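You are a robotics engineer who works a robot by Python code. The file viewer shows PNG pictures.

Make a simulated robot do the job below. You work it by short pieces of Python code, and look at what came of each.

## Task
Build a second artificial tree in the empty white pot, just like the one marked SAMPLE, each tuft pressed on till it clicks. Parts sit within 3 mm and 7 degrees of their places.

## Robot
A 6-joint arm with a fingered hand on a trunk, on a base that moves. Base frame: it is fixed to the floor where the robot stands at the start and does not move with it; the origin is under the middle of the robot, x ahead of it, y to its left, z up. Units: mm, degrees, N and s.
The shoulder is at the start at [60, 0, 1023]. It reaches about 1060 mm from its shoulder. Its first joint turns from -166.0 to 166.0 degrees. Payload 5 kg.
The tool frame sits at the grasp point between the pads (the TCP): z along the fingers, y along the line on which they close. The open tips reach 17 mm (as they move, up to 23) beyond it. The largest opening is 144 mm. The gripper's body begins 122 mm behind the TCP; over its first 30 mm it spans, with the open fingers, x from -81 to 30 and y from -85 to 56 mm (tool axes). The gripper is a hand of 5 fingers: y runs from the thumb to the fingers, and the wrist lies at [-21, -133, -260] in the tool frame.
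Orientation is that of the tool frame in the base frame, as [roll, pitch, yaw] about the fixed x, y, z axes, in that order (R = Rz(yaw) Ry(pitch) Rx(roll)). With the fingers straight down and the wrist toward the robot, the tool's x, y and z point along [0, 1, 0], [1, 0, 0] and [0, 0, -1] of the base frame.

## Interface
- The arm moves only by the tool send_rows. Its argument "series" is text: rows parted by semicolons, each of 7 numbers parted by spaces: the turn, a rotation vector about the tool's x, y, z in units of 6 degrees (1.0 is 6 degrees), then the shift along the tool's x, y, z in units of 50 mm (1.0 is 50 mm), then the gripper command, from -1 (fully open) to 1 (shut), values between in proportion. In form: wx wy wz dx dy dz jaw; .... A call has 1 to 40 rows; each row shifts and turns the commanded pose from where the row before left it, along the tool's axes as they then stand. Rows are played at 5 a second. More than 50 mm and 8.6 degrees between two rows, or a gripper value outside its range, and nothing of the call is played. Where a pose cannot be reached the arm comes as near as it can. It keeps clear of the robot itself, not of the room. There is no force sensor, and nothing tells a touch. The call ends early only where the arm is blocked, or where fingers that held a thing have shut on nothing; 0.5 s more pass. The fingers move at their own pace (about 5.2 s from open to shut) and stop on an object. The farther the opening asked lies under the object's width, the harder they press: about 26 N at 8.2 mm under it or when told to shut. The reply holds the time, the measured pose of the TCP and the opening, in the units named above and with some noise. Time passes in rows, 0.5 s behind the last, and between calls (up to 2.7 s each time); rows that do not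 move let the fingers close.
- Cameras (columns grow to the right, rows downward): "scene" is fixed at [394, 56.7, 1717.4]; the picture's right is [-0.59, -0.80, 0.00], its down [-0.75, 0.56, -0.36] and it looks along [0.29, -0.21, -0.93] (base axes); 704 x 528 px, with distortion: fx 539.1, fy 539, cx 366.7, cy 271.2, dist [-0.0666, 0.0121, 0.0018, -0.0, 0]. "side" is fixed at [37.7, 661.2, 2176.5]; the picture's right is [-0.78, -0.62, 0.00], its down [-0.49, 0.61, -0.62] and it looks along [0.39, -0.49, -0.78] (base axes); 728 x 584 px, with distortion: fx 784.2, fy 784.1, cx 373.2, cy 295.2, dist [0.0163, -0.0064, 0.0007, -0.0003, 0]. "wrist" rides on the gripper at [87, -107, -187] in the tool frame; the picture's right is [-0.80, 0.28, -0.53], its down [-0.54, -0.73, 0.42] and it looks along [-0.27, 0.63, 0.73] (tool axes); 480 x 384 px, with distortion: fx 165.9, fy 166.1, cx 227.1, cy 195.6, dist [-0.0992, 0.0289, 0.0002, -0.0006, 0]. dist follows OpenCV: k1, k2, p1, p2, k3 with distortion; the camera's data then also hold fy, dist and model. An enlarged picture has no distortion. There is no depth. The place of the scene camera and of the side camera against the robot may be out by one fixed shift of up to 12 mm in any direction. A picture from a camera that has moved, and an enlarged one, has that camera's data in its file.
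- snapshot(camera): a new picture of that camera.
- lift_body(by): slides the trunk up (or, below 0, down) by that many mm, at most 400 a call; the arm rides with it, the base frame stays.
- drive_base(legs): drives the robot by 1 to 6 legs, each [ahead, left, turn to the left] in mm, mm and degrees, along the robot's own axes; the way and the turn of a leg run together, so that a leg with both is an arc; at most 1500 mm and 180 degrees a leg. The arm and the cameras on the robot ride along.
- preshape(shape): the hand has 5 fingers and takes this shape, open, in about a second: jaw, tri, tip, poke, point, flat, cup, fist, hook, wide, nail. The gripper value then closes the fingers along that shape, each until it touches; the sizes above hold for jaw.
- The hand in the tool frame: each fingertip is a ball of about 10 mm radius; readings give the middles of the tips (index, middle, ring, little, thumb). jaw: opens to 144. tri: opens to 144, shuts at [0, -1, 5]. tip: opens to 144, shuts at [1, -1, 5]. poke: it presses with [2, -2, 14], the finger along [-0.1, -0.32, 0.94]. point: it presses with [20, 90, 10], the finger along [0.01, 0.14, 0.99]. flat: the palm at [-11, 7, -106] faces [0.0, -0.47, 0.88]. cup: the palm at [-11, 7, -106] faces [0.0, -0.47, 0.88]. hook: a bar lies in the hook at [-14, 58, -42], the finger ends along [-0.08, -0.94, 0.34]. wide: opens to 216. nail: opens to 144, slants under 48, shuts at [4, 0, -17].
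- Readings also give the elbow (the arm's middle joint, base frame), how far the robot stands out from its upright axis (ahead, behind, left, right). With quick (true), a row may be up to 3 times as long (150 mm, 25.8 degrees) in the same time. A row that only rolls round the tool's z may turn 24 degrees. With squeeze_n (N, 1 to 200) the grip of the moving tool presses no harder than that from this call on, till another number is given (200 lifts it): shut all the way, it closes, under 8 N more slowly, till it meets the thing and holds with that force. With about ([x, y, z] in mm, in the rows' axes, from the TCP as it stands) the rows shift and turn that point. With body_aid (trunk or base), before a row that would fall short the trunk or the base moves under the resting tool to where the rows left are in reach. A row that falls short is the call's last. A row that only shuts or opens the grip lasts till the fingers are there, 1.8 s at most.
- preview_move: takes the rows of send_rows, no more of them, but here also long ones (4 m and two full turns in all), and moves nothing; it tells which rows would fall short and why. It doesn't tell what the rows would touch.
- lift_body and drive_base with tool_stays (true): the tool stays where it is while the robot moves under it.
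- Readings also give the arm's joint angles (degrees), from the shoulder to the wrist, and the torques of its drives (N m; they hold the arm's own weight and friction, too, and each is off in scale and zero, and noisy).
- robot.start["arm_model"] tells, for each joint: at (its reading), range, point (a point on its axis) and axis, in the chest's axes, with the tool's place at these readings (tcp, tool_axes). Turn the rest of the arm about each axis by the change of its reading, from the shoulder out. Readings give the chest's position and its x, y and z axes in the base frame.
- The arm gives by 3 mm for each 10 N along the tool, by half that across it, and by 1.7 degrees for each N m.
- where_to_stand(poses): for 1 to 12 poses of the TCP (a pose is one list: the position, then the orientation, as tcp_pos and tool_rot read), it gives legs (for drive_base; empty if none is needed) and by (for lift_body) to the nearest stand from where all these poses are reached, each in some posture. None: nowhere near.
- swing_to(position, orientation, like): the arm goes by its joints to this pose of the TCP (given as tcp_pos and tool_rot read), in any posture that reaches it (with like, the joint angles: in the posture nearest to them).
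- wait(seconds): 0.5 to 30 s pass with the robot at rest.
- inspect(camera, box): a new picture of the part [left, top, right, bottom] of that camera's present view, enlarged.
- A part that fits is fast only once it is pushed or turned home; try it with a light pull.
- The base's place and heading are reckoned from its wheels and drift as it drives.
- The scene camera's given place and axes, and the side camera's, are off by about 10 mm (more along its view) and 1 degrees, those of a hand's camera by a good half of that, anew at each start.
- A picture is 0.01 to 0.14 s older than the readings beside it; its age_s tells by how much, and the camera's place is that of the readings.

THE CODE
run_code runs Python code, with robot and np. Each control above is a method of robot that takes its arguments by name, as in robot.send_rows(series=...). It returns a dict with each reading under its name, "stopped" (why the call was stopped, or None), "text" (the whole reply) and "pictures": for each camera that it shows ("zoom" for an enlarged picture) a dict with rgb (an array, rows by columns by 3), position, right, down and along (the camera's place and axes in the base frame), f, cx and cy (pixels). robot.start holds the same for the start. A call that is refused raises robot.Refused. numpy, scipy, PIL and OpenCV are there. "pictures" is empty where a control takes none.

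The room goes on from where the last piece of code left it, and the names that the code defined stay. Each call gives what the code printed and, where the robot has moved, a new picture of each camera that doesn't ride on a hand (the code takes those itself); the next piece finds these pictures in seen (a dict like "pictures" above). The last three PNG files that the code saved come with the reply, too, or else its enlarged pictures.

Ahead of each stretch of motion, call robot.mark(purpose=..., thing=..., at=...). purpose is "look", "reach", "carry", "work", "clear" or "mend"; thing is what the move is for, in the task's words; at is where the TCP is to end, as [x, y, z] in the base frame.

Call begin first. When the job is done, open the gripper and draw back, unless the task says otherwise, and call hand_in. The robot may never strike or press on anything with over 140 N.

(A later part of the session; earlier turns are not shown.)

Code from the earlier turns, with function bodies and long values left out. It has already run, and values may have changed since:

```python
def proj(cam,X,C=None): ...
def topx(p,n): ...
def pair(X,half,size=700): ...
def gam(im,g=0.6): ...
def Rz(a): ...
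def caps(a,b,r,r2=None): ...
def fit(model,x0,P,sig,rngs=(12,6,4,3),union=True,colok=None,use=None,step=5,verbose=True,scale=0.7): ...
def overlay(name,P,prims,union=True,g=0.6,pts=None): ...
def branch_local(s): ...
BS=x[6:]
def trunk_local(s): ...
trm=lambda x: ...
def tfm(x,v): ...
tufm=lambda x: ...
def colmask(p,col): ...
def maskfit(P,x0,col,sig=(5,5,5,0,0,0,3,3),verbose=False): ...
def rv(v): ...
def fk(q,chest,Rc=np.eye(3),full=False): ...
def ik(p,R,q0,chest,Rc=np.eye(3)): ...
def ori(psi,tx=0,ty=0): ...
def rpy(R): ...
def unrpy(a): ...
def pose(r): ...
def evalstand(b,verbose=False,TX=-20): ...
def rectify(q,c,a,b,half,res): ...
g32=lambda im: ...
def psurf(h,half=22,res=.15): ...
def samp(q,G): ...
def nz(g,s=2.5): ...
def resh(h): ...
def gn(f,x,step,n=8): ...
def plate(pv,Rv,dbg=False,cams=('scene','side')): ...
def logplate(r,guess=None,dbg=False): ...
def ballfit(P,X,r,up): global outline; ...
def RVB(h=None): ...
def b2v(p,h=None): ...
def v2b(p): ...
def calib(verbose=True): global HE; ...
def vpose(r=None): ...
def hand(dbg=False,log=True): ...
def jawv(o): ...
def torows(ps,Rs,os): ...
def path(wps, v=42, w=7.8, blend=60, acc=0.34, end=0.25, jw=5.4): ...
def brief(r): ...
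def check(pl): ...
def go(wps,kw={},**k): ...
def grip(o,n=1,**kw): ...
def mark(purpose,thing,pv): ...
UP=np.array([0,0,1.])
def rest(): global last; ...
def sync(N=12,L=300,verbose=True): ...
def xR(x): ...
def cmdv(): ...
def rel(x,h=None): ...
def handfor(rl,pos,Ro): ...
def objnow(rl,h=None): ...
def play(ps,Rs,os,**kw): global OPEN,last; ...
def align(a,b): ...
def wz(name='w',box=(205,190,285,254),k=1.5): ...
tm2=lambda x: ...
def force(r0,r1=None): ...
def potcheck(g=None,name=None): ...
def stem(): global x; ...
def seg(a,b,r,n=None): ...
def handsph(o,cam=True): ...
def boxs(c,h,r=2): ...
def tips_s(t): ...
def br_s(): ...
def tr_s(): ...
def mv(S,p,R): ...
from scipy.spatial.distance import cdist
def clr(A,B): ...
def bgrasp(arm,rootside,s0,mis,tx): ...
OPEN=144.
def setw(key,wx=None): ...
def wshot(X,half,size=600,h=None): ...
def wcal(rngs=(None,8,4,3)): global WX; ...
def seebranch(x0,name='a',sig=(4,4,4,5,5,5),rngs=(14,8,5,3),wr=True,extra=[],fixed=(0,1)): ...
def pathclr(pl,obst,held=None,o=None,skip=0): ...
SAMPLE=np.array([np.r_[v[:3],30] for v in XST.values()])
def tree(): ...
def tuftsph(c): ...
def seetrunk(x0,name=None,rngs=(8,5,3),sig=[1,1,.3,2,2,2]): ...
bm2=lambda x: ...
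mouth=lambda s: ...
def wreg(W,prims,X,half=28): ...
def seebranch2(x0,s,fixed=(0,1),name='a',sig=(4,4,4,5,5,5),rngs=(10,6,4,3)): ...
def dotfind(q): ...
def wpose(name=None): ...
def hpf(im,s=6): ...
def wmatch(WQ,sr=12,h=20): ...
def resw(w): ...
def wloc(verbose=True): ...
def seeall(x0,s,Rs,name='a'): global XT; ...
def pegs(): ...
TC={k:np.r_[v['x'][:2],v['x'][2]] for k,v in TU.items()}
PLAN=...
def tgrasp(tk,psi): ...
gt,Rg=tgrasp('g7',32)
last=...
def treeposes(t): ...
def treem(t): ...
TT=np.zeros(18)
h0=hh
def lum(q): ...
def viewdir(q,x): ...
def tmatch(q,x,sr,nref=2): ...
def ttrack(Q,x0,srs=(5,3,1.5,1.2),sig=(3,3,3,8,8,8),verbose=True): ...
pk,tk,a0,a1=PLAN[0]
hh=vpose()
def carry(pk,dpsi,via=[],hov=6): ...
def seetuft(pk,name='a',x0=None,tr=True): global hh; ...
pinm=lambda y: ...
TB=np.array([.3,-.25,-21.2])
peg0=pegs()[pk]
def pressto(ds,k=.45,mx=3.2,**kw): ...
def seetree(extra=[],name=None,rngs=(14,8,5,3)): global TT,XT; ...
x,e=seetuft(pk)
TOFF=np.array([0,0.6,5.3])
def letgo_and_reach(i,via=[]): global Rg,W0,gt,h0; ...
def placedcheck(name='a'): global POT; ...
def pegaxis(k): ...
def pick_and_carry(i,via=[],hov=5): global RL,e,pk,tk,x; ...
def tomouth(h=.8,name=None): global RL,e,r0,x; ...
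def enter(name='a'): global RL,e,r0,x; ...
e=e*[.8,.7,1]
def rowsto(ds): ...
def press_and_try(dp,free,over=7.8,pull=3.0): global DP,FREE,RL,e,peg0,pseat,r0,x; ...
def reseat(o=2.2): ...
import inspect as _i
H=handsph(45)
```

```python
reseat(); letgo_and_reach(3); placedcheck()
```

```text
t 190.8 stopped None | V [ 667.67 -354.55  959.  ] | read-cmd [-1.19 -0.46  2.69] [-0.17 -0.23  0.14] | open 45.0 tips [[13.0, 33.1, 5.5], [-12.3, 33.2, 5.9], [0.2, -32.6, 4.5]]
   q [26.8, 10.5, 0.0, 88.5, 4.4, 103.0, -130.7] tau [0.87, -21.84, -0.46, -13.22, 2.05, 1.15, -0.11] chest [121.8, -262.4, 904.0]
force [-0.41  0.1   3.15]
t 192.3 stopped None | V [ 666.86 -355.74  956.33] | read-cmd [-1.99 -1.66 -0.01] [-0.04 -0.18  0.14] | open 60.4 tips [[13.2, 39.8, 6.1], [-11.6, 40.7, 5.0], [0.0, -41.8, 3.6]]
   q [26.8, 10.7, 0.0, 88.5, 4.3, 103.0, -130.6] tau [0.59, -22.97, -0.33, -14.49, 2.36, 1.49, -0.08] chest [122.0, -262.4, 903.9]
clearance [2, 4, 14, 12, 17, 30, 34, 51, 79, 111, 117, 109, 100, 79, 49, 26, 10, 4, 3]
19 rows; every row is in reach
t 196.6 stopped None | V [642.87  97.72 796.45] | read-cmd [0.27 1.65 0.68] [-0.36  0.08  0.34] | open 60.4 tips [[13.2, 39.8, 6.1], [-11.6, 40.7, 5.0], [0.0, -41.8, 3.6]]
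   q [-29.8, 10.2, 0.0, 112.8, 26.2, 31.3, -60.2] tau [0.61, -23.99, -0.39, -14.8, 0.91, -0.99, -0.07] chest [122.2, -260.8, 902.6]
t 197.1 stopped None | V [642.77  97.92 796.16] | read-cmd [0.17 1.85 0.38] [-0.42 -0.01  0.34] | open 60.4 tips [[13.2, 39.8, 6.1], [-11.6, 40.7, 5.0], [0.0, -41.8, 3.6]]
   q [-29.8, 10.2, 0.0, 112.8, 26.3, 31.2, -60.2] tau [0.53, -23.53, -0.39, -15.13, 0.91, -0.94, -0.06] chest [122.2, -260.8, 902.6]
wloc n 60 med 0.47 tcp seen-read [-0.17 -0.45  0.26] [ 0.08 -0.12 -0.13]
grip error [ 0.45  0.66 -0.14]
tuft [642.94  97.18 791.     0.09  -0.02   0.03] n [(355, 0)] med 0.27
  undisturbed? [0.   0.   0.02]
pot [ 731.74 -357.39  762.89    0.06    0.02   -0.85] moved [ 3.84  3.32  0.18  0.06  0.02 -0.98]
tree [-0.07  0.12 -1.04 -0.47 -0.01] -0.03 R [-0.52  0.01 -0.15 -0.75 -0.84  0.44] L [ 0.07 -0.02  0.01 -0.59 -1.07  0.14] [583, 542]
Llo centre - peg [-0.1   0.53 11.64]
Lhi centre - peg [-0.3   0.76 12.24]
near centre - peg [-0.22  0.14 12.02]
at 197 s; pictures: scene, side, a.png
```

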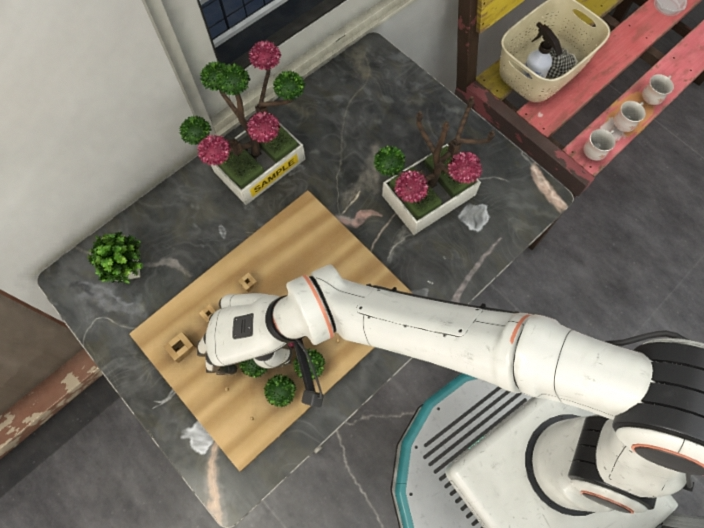

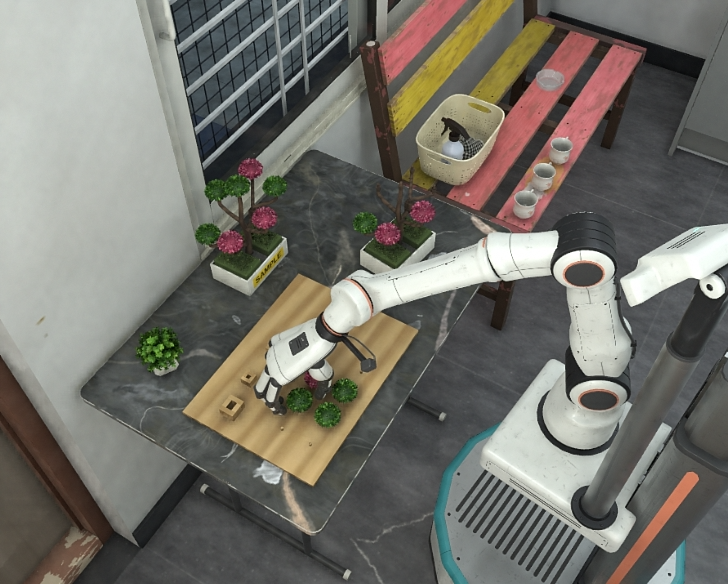

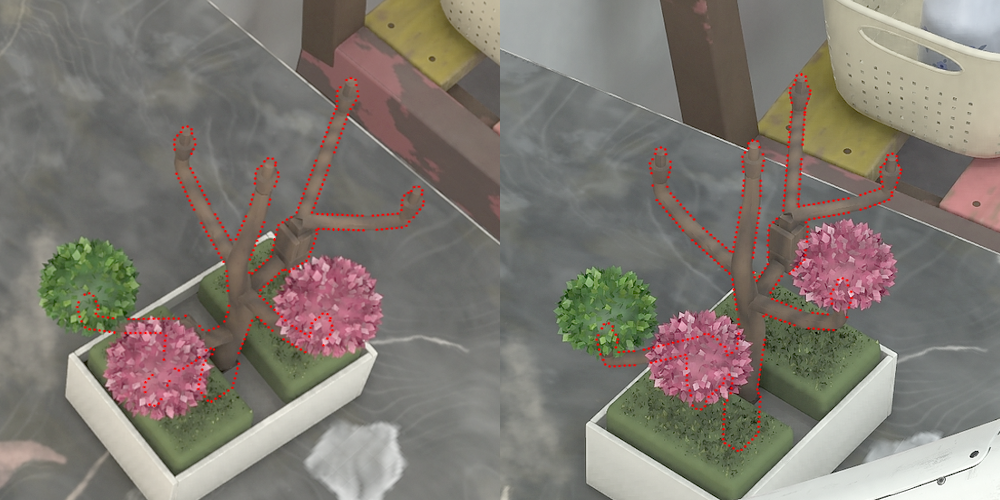

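```python
def trycarry(i,via=[],hov=5,a1=None):
    pk_,tk_,a0,a1_=PLAN[i];a1=a1_ if a1 is None else a1;pc,Rc=cmdv()
    RL_=rel(np.r_[TC[tk_],0,0,0],(gt,h0[1]));peg=pegs()[pk_];ph,Rh=handfor(RL_,peg-TB+hov*UP,align(UP,pegaxis(pk_)+UP)@Rz(a1-a0))
    d=pc-ph;d[2]=0;d/=np.linalg.norm(d)
    wps=[(pc+28*UP,Rc,OPEN,8),(np.r_[pc[:2],890]-15*d,Rc,OPEN,45)]+[(np.array(v,float),Rh,OPEN,70) for v in via]+[(ph+30*d*(not via)+50*UP,Rh,OPEN,35),(ph+22*UP,Rh,OPEN,8),(ph,Rh,OPEN)]
    pl=path(wps,v=40,acc=.2,end=.17);held=mv(tuftsph(np.zeros(3)),*RL_)
    print(via,'ph',ph);pathclr(pl,np.vstack([tree(),SAMPLE]),held,o=50);check(pl)
    print('seated clr',[round(clr(mv(handsph(o),ph-dz*UP,Rh),tree()),1) for o in(45,60) for dz in(15,19)])
for via in ([],[(670,-300,1030)],[(660,-330,1030)],[(665,-280,1035)]): trycarry(3,via)
```

```text
[] ph [ 695.06 -435.52  988.22]
clearance [216, 216, 214, 213, 205, 196, 184, 154, 123, 92, 61, 32, 11, 8, 14, 17, 7, 6, 22, 27, 15, 9]
22 rows; every row is in reach
seated clr [np.float64(21.6), np.float64(18.3), np.float64(19.8), np.float64(16.3)]
[(670, -300, 1030)] ph [ 695.06 -435.52  988.22]
clearance [216, 216, 214, 212, 206, 198, 185, 155, 125, 94, 65, 40, 29, 29, 34, 27, 14, 17, 31, 28, 15, 9]
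22 rows; every row is in reach
seated clr [np.float64(21.6), np.float64(18.3), np.float64(19.8), np.float64(16.3)]
[(660, -330, 1030)] ph [ 695.06 -435.52  988.22]
clearance [216, 216, 214, 213, 206, 199, 184, 152, 124, 94, 63, 37, 25, 25, 29, 27, 18, 20, 33, 28, 15, 9]
22 rows; every row is in reach
seated clr [np.float64(21.6), np.float64(18.3), np.float64(19.8), np.float64(16.3)]
[(665, -280, 1035)] ph [ 695.06 -435.52  988.22]
clearance [216, 216, 214, 213, 206, 200, 187, 157, 127, 97, 70, 48, 39, 39, 41, 30, 16, 18, 32, 28, 15, 9]
22 rows; every row is in reach
seated clr [np.float64(21.6), np.float64(18.3), np.float64(19.8), np.float64(16.3)]
at 197 s; pictures: scene, side
```

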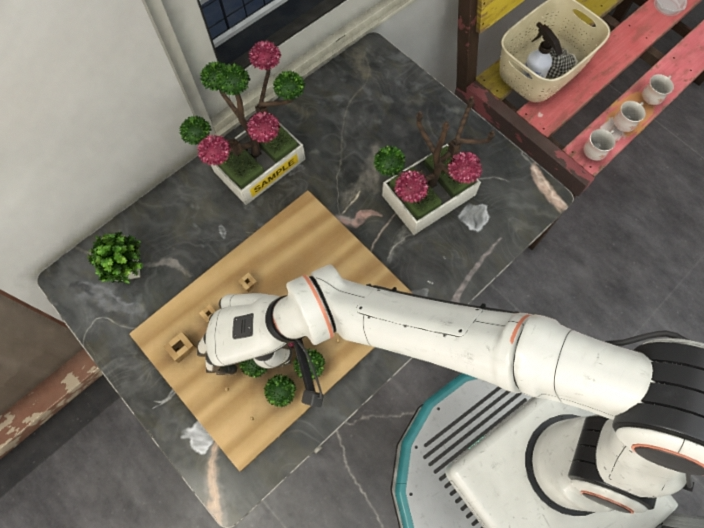

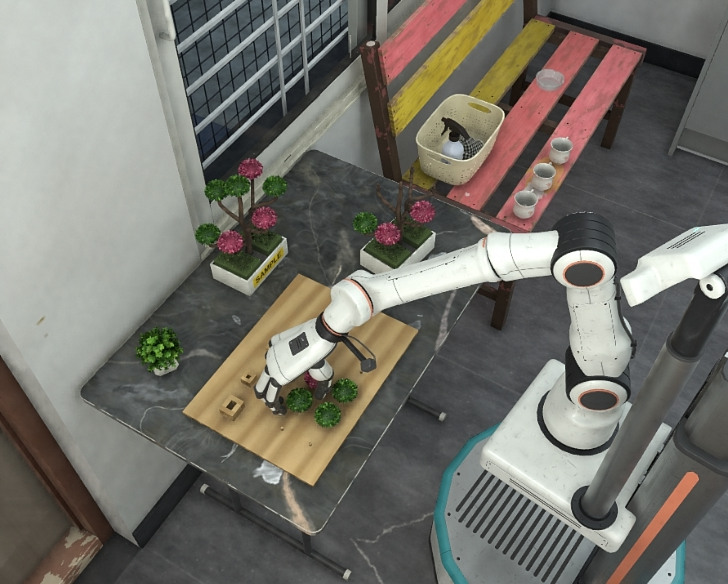

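```python
pick_and_carry(3,via=[(655,-315,1035)])
```

```text
t 199.1 stopped None | V [642.17  95.84 795.27] | read-cmd [-0.42  0.55 -0.38] [-0.42 -0.01  0.34] | open 46.7 tips [[13.8, 33.6, 4.8], [-13.3, 32.9, 5.4], [0.2, -34.1, 4.4]]
   q [-29.7, 10.1, 0.0, 112.9, 26.4, 31.2, -60.4] tau [0.59, -23.5, -0.38, -15.25, 0.91, -0.89, -0.08] chest [122.2, -260.8, 902.6]
tuft [643.11  97.66 791.24  -0.39   0.23  -0.06] n [(369, 1)] med 0.69
  shift on closing [0.17 0.49 0.26]
clearance [216, 215, 213, 212, 207, 200, 184, 153, 126, 96, 67, 43, 33, 34, 36, 34, 21, 22, 34, 28, 15, 9]
22 rows; every row is in reach
t 204.4 stopped None | V [ 694.13 -436.7   989.78] | read-cmd [-0.7  -0.68  1.85] [-0.04  0.14 -0.03] | open 46.1 tips [[13.8, 33.6, 4.8], [-13.3, 32.9, 5.4], [0.2, -34.1, 4.4]]
   q [33.9, 13.5, 0.0, 80.4, 6.8, 99.0, -119.0] tau [0.28, -24.93, -0.41, -15.17, 2.29, 0.99, -0.01] chest [122.3, -262.3, 903.0]
t 204.9 stopped None | V [ 694.13 -436.8   989.78] | read-cmd [-0.7  -0.78  1.85] [-0.04  0.14 -0.03] | open 46.1 tips [[13.8, 33.6, 4.8], [-13.3, 32.9, 5.4], [0.2, -34.1, 4.4]]
   q [33.9, 13.5, 0.0, 80.4, 6.8, 99.0, -119.1] tau [0.59, -24.74, -0.4, -14.82, 2.42, 1.09, -0.09] chest [122.3, -262.3, 903.0]
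wloc n 306 med 0.5 tcp seen-read [-0.36  1.18  1.04] [-0.03 -0.17  0.13]
tree [-0.08  0.15 -1.1  -0.52 -0.03] 0.14 R [-0.38  0.06 -0.16  0.37 -1.    0.76] L [ 0.12 -0.12 -0.   -0.56 -1.01  0.15] [523, 502, 283]
tuft [ 694.52 -435.04  986.07   -0.87   -0.97   -4.52] n [(324, 0), (286, 5), (266, 8)] med 0.47
  in-hand shift [ 0.18 -0.2  -0.01  0.16 -0.01  0.56]  all-wrist [-0.11 -0.1   0.3  -0.12 -0.2  -0.19]
  mouth - peg top [-0.79  0.57  8.95] centre - peg top [-1.4   1.19 30.13] axis [-0.9   0.94]
at 205 s; pictures: scene, side, a.png
```

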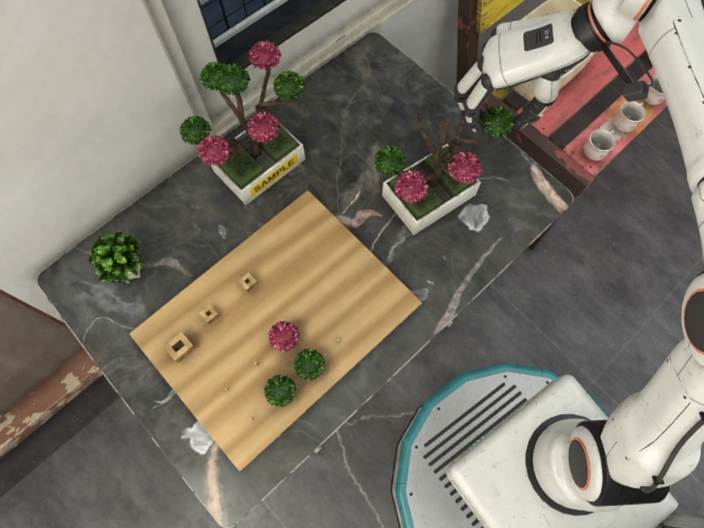

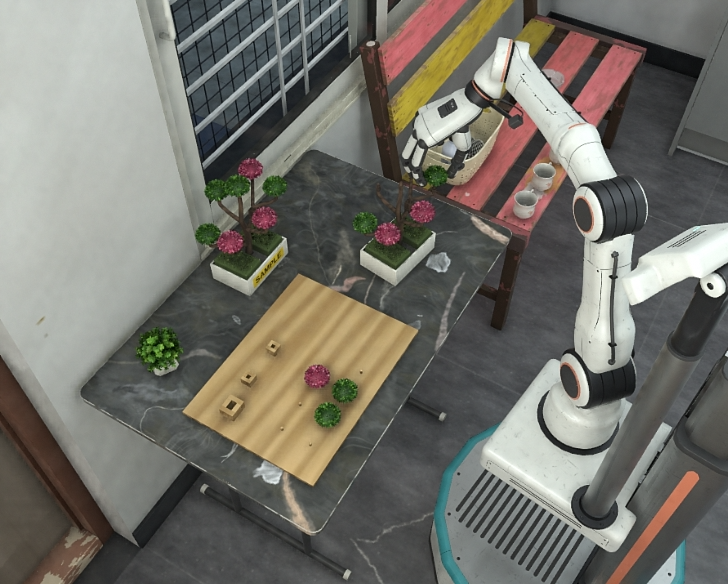

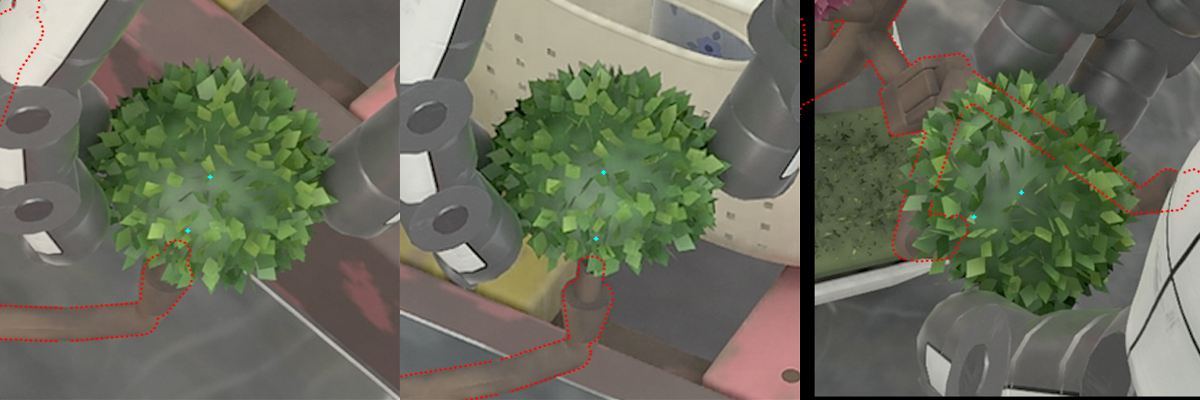

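```python
e[:2]*=.65;tomouth(h=1.2,name='a')
```

```text
t 205.9 stopped None | V [ 695.5  -436.02  981.95] | read-cmd [0.16 0.38 1.76] [-0.04  0.14 -0.03] | open 46.4 tips [[13.8, 33.6, 4.8], [-13.3, 32.9, 5.4], [0.2, -34.1, 4.4]]
   q [33.8, 13.6, 0.0, 81.4, 7.4, 97.8, -119.1] tau [0.6, -25.04, -0.43, -14.74, 2.41, 1.02, -0.09] chest [122.3, -262.3, 903.0]
t 206.4 stopped None | V [ 695.4  -436.12  981.95] | read-cmd [0.06 0.28 1.76] [-0.04  0.14 -0.03] | open 46.4 tips [[13.8, 33.6, 4.8], [-13.3, 32.9, 5.4], [0.8, -33.4, 4.6]]
   q [33.9, 13.6, 0.0, 81.4, 7.4, 97.7, -119.1] tau [0.53, -25.15, -0.36, -14.94, 2.4, 1.09, -0.09] chest [122.3, -262.3, 903.0]
wloc n 307 med 0.48 tcp seen-read [-0.54  0.5   0.49] [-0.02 -0.16  0.13]
tuft [ 695.17 -434.8   977.67   -0.76   -0.95   -5.52] n [(318, 1), (291, 5), (268, 8)] med 0.48
  in-hand shift [-0.24  0.34 -0.4   0.17  0.13 -0.86]  all-wrist [-0.21 -0.09  0.39 -0.08 -0.13 -0.14]
  mouth - peg top [-0.15  0.85  0.55] centre - peg top [-0.75  1.44 21.74] axis [-0.88  0.85]
at 206 s; pictures: scene, side, a.png
```

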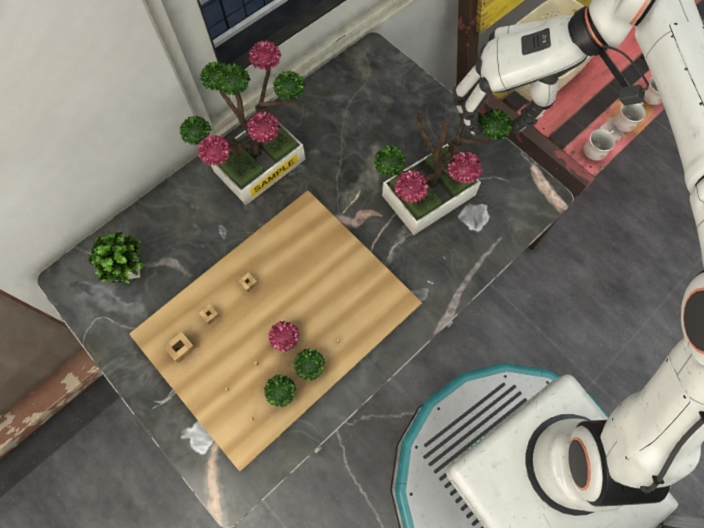

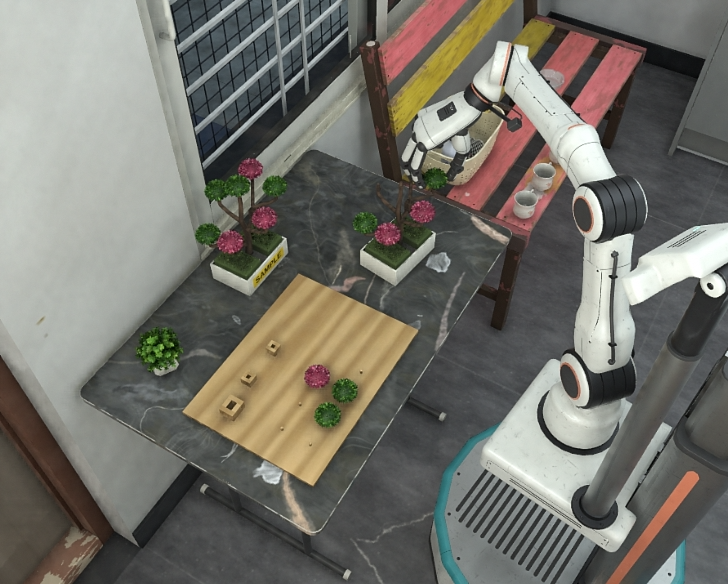

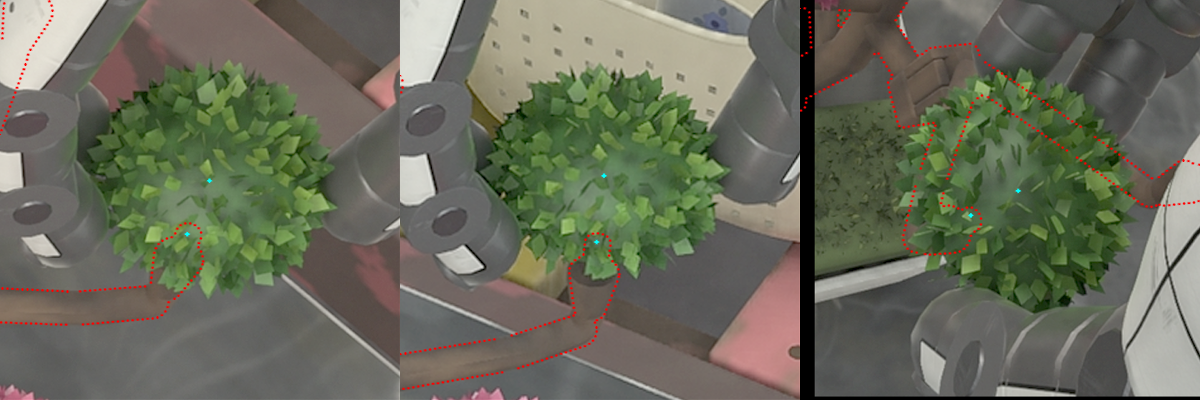

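```python
enter()
```

```text
t 207.5 stopped None | V [ 693.9  -437.61  977.  ] | read-cmd [-1.6  -0.37  1.86] [-0.04  0.14 -0.03] | open 46.4 tips [[13.8, 33.6, 4.8], [-13.3, 32.9, 5.4], [0.8, -33.4, 4.6]]
   q [34.0, 13.6, 0.0, 82.0, 7.7, 97.1, -119.4] tau [0.76, -25.43, -0.35, -14.71, 2.47, 1.12, -0.1] chest [122.3, -262.3, 903.0]
t 208.0 stopped None | V [ 693.9  -437.61  977.  ] | read-cmd [-1.6  -0.37  1.86] [-0.04  0.14 -0.03] | open 46.4 tips [[13.8, 33.6, 4.8], [-13.3, 32.9, 5.4], [0.8, -33.4, 4.6]]
   q [34.0, 13.6, 0.0, 82.0, 7.7, 97.1, -119.4] tau [0.48, -24.75, -0.47, -15.12, 2.37, 1.12, -0.07] chest [122.3, -262.3, 903.0]
force [ 0.09 -0.1   0.19]
wloc n 296 med 0.49 tcp seen-read [0.23 0.8  0.64] [-0.02 -0.17  0.13]
tree [-0.08  0.18 -1.03 -0.89  0.08] 0.12 R [-0.26  0.15 -0.16  1.71 -1.47  1.45] L [ 0.16 -0.15 -0.   -0.37 -0.84  0.09] [510, 493, 272]
tuft [ 694.42 -436.01  972.87   -0.81   -0.94   -5.59] n [(359, 1), (294, 5), (272, 8)] med 0.46
  in-hand shift [ 0.19  0.05 -0.41 -0.02  0.2   0.05]  all-wrist [-0.21 -0.08  0.4  -0.03 -0.17 -0.11]
  mouth - peg top [-0.31  1.2  -2.55] centre - peg top [-0.9   1.81 18.63] axis [-0.86  0.9 ]
at 208 s; pictures: scene, side, a.png
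```

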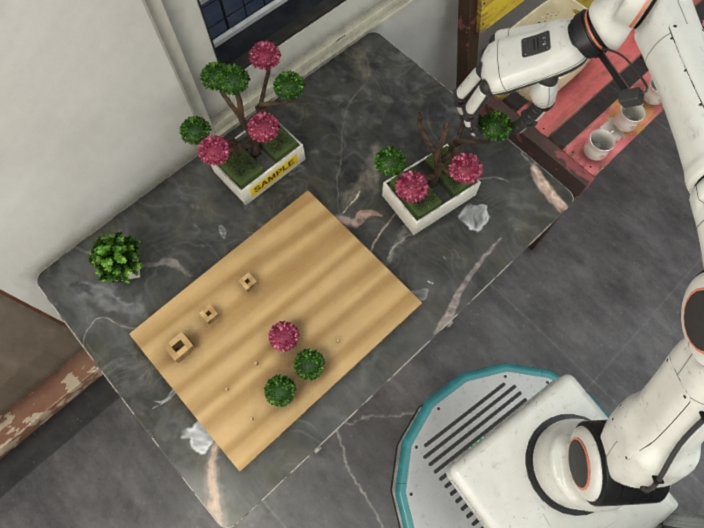

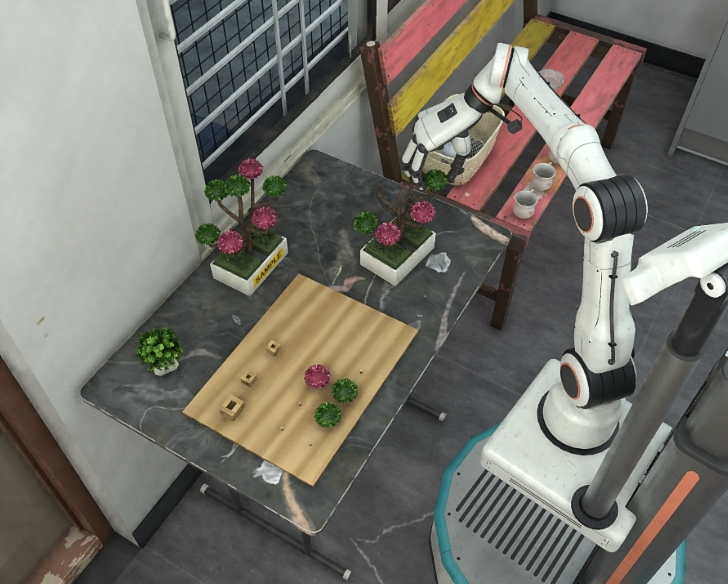

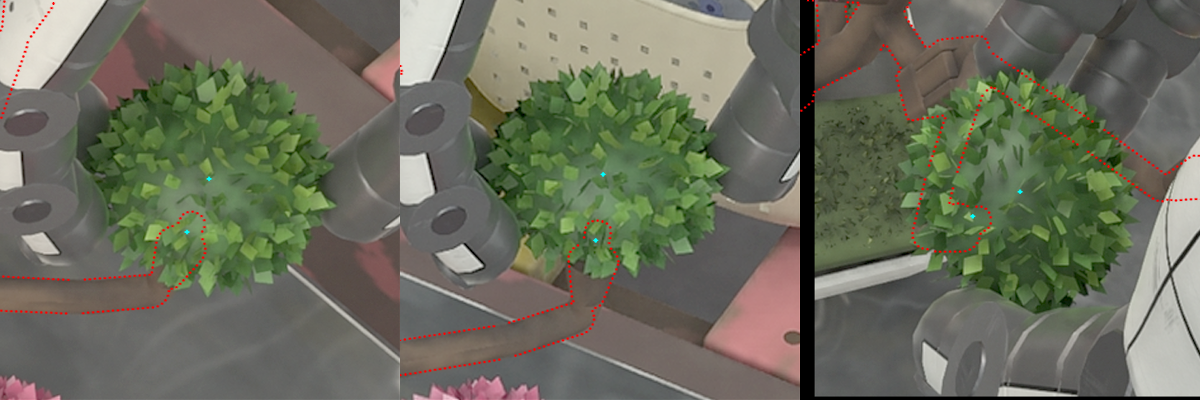

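```python
press_and_try([-2.0,-6.8,-3.1],[(7,2.5)],over=7.5,pull=2.0)
```

```text
t 209.7 stopped None | V [ 691.66 -444.26  965.51] | read-cmd [-1.86 -0.23  8.08] [ 0.16 -0.41 -0.12] | open 45.2 tips [[13.4, 32.1, 5.5], [-13.8, 32.1, 4.1], [-0.2, -35.0, 4.4]]
   q [34.9, 13.9, 0.0, 83.6, 9.0, 95.7, -120.7] tau [-1.06, -18.17, -0.23, -9.66, 0.93, 0.37, -0.16] chest [122.4, -262.0, 903.7]
force [-0.89 -1.57 13.45]
t 210.7 stopped None | V [ 694.86 -441.39  971.25] | read-cmd [ 0.58 -0.06  1.16] [-0.1   0.06  0.07] | open 44.0 tips [[13.0, 32.2, 5.5], [-13.2, 33.0, 5.1], [-0.4, -33.5, 4.1]]
   q [34.3, 13.9, 0.0, 82.5, 8.1, 96.6, -119.9] tau [0.44, -25.62, -0.44, -14.77, 2.32, 1.2, -0.06] chest [123.0, -261.9, 903.4]
force [ 0.64 -0.01 -0.43]
t 211.2 stopped None | V [ 694.86 -441.29  971.35] | read-cmd [0.58 0.04 1.26] [-0.18  0.12  0.07] | open 44.6 tips [[13.0, 32.2, 5.5], [-13.2, 33.0, 5.1], [-0.4, -33.5, 4.1]]
   q [34.3, 13.9, 0.0, 82.5, 8.1, 96.6, -119.9] tau [0.71, -25.3, -0.47, -15.18, 2.35, 1.15, -0.09] chest [123.0, -261.9, 903.4]
force [ 0.36  0.29 -0.67]
wloc n 277 med 0.56 tcp seen-read [-1.06  1.    0.16] [ 0.09 -0.17  0.01]
tree [-0.07  0.13  0.13 -1.2  -0.01] 0.15 R [-0.14 -0.13  0.24  1.84 -0.26  1.28] L [ 0.07 -0.12 -0.03 -0.62 -0.54  0.04] [498, 485, 277]
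tuft [ 694.58 -439.95  967.3     2.04   -0.01   -5.53] n [(325, 1), (274, 8), (249, 9)] med 0.54
  in-hand shift [ 0.56 -0.56  0.18  2.95  1.17  0.38]  all-wrist [-0.07  0.09  0.38 -0.07 -0.22 -0.31]
  mouth - peg top [-0.28  2.   -7.3 ] centre - peg top [-0.63  1.52 13.89] axis [-0.2  -2.03]
peg moved [-0.1  -3.66 -0.83]
at 211 s; pictures: scene, side, a.png
```

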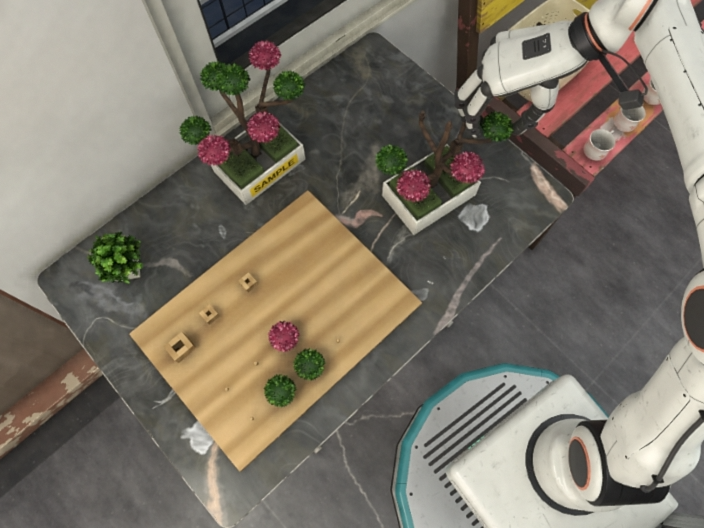

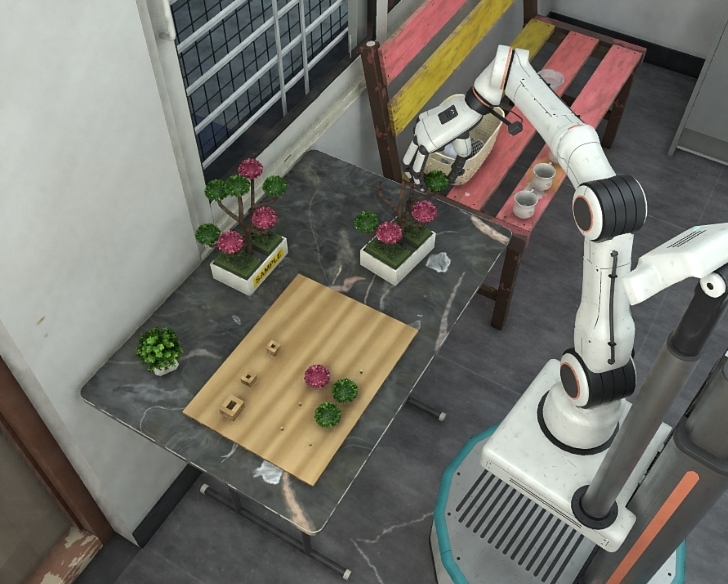

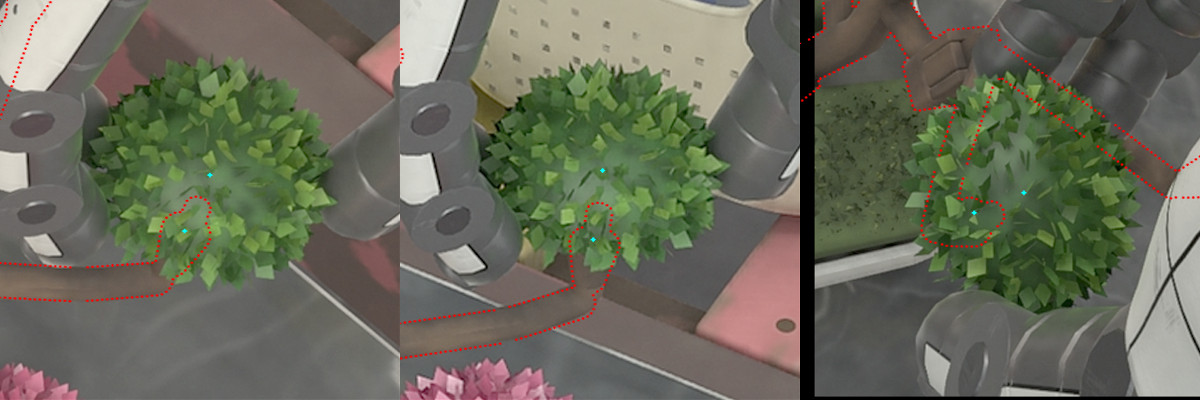

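```python
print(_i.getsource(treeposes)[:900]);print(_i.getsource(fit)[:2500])
c=np.r_[715,-420,935.]
P=pair(c,55,600);W=wshot(c,60,600,h=hh)
overlay('a',P+[W],treem(TT),pts=[tfm(x,TB),x[:3]])
from PIL import Image
Image.fromarray(np.hstack([gam(q['rgb']) for q in P+[W]])).save('b.png')
print(BS)
```

```text
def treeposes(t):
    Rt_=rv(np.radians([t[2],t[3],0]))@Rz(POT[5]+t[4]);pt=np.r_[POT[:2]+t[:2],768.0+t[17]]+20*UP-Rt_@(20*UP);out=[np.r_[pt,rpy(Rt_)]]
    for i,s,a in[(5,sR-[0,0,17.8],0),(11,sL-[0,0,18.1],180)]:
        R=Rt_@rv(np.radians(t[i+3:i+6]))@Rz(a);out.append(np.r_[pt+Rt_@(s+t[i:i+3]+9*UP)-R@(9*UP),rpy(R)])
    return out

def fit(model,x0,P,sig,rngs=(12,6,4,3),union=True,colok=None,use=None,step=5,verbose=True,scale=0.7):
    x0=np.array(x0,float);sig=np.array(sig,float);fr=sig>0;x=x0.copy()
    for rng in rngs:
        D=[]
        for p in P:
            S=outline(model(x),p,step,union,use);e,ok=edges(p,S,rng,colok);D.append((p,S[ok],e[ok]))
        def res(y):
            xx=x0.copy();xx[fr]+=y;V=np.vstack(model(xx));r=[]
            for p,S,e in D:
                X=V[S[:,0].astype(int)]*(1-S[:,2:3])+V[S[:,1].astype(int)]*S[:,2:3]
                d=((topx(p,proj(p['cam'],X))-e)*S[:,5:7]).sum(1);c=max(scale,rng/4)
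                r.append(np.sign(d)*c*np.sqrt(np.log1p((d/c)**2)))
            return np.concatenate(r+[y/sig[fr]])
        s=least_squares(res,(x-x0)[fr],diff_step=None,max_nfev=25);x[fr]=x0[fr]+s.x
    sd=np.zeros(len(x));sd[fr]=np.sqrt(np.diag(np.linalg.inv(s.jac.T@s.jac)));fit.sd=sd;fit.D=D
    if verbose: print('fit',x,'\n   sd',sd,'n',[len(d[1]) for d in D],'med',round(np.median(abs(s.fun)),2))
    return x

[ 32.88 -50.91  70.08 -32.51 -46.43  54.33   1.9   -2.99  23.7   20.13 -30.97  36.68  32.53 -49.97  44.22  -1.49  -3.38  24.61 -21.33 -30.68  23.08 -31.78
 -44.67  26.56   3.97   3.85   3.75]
at 211 s; pictures: a.png, b.png
```

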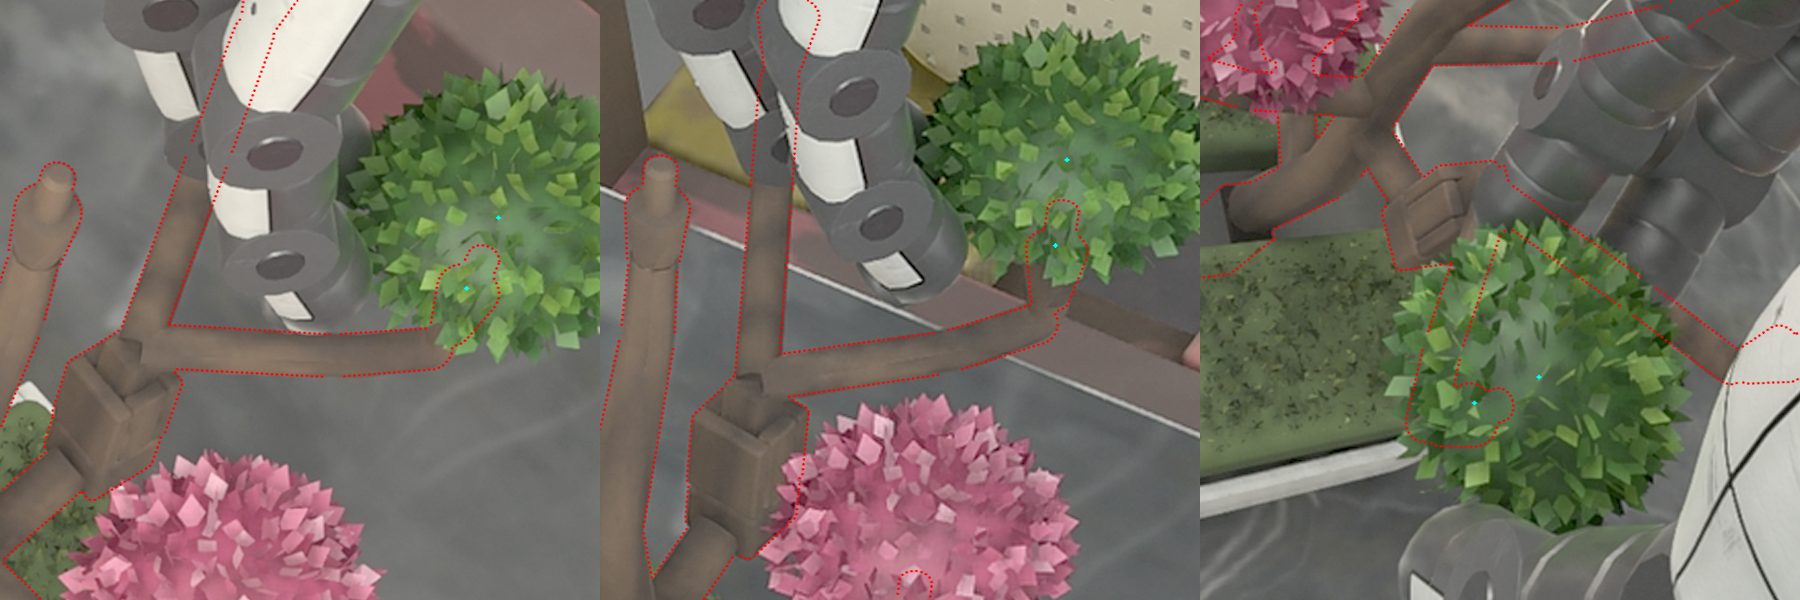

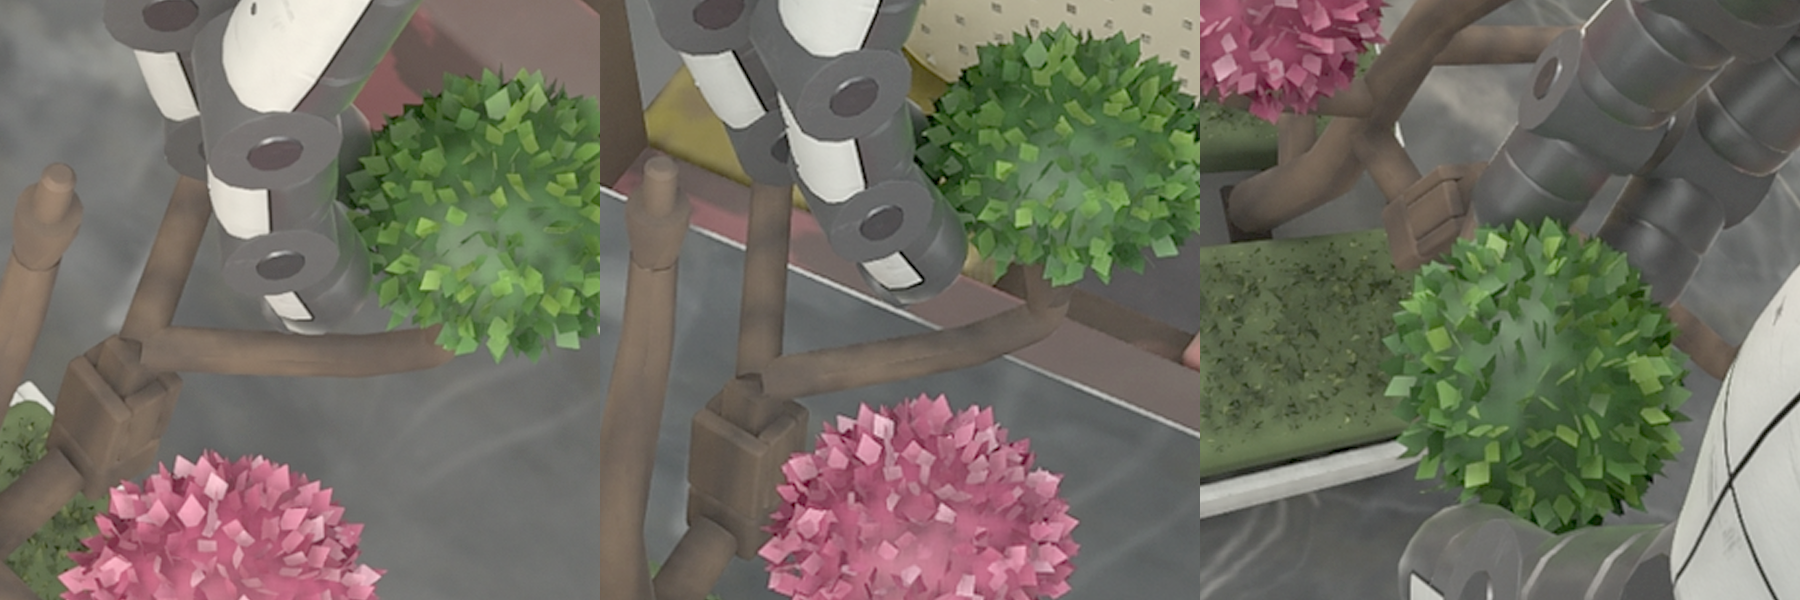

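```python
RL=rel(x,hh);Pprev=P;Wprev=W
lat=np.r_[DP[:2]*.6,0];rowsto([lat+4*UP,lat+5.5*UP]);rest()
FREE=[(7,2.5)];x,e=seetuft(pk,None);FREE=[];print('peg moved',pegs()[pk]-peg0)
P=pair(c,55,600);W=wshot(c,60,600,h=hh)
overlay('a',P+[W],treem(TT),pts=[tfm(x,TB),x[:3]])
```

```text
t 211.9 stopped None | V [ 694.07 -442.37  974.53] | read-cmd [-0.21 -1.05  0.93] [-0.1   0.06  0.07] | open 44.6 tips [[13.0, 32.2, 5.5], [-13.2, 33.0, 5.1], [-0.4, -33.5, 4.1]]
   q [34.4, 13.9, 0.0, 82.1, 7.8, 97.1, -119.9] tau [0.9, -25.21, -0.38, -15.09, 2.23, 1.19, -0.04] chest [123.0, -261.9, 903.4]
force [ 1.04  0.35 -0.63]
t 212.4 stopped None | V [ 694.07 -442.47  974.43] | read-cmd [-0.21 -1.15  0.83] [-0.1   0.06  0.07] | open 44.6 tips [[13.0, 32.2, 5.5], [-13.2, 33.0, 5.1], [-0.4, -33.5, 4.1]]
   q [34.4, 13.9, 0.0, 82.1, 7.8, 97.1, -119.9] tau [0.73, -24.7, -0.3, -14.87, 2.31, 1.17, -0.09] chest [123.0, -261.9, 903.4]
wloc n 287 med 0.5 tcp seen-read [-0.55  1.85  0.81] [ 0.04 -0.14 -0.01]
tree [-0.06  0.1   0.14 -1.23 -0.03] 0.12 R [-0.2  -0.21  4.23  1.96  0.01  1.09] L [ 0.07 -0.09 -0.03 -0.65 -0.46 -0.01] [508, 480, 269]
tuft [ 694.27 -440.25  971.06    2.36   -0.08   -5.52] n [(358, 1), (270, 8), (255, 9)] med 0.54
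  in-hand shift [-0.11  0.05 -0.08  0.19  0.26  0.09]  all-wrist [ 0.07 -0.01  0.11  0.09 -0.3  -0.08]
  mouth - peg top [-0.37  1.92 -7.52] centre - peg top [-0.75  1.33 13.67] axis [-0.31 -2.34]
peg moved [-0.3  -3.77  3.15]
at 212 s; pictures: scene, side, a.png
```

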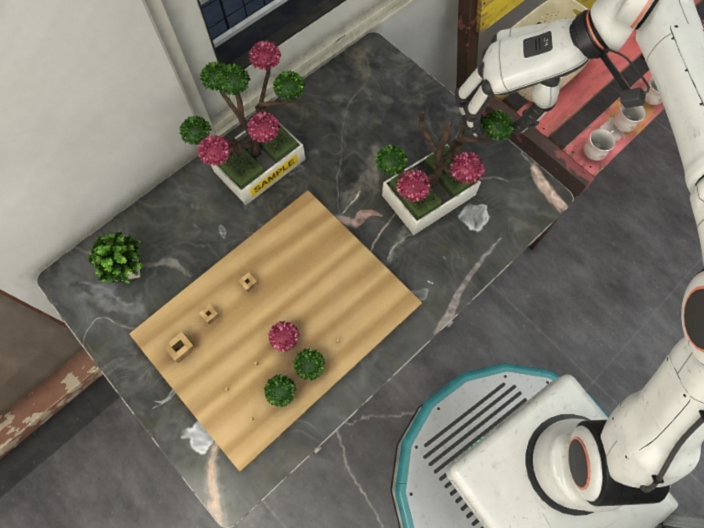

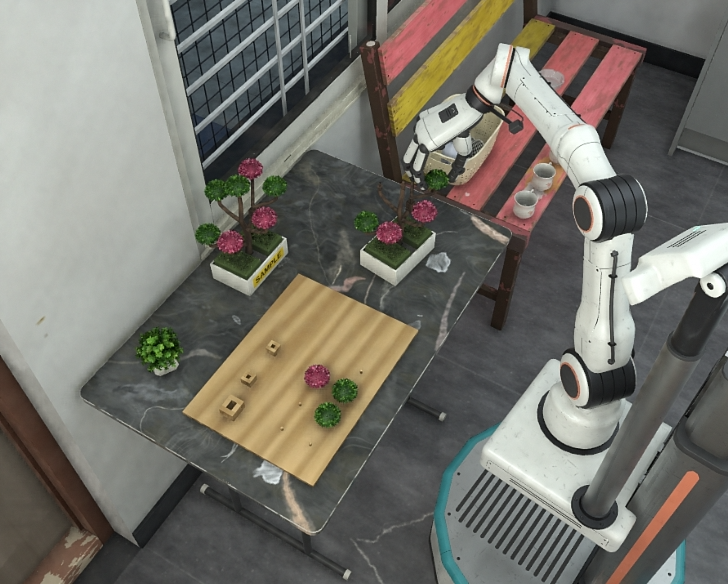

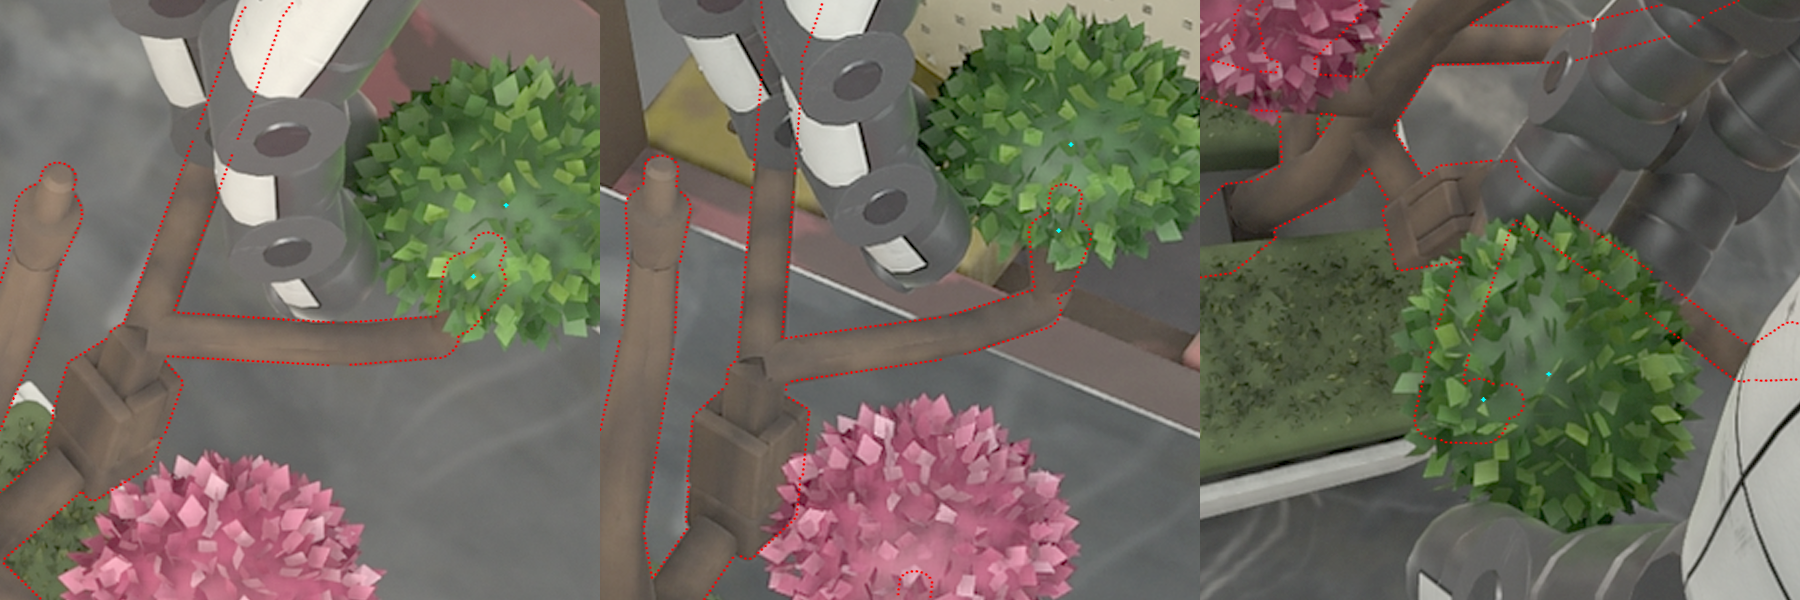

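```python
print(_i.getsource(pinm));print({k:np.round(v,2).tolist() for k,v in TC.items()});print(TB,TOFF)
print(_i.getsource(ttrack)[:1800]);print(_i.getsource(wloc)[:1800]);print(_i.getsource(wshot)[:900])
ims=[]
for k in [p[1] for p in PLAN[:4]]:
    cc=TC[k]+TB;Pq=pair(cc+3*UP,15,300)
    overlay('t',Pq,[caps(cc,cc+1*UP,1)] if False else [],pts=[cc]) if False else None
    row=[]
    for q in Pq:
        im=gam(q['rgb']).copy()
        for z in(0,4,8):
            u=topx(q,proj(q['cam'],(cc+z*UP)[None]))[0];import cv2;cv2.circle(im,tuple(np.round(u).astype(int)),1,(255,0,0),-1)
        row.append(im)
    ims.append(np.vstack(row))
Image.fromarray(np.hstack(ims)).save('a.png')
```

```text
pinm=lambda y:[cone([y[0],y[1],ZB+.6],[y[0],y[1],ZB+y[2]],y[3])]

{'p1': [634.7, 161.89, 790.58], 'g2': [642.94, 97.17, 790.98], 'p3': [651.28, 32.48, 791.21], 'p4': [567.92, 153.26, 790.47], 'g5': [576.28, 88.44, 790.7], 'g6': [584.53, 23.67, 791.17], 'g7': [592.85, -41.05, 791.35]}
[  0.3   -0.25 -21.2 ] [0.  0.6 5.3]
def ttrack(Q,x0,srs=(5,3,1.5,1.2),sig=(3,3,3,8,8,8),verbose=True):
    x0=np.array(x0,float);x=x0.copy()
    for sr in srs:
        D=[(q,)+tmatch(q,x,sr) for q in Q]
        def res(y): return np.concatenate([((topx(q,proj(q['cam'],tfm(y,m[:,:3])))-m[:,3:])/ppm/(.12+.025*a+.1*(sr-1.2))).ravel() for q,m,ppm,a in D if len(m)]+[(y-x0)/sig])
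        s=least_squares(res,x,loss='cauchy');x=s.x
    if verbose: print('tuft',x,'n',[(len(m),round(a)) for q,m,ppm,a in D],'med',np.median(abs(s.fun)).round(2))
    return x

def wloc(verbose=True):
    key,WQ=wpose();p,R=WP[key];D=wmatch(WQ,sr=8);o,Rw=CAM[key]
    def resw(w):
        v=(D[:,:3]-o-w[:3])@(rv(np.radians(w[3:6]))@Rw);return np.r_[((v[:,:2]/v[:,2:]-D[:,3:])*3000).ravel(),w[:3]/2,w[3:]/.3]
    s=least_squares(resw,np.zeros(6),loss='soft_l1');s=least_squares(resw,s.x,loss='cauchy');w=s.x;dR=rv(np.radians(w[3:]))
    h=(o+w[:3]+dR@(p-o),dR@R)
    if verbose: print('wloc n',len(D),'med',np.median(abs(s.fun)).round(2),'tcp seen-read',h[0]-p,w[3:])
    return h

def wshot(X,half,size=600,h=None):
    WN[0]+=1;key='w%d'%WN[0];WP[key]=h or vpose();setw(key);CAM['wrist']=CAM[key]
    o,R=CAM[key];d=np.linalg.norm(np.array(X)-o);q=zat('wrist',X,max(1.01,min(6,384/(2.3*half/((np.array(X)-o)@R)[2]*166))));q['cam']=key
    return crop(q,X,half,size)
at 212 s; pictures: a.png
```

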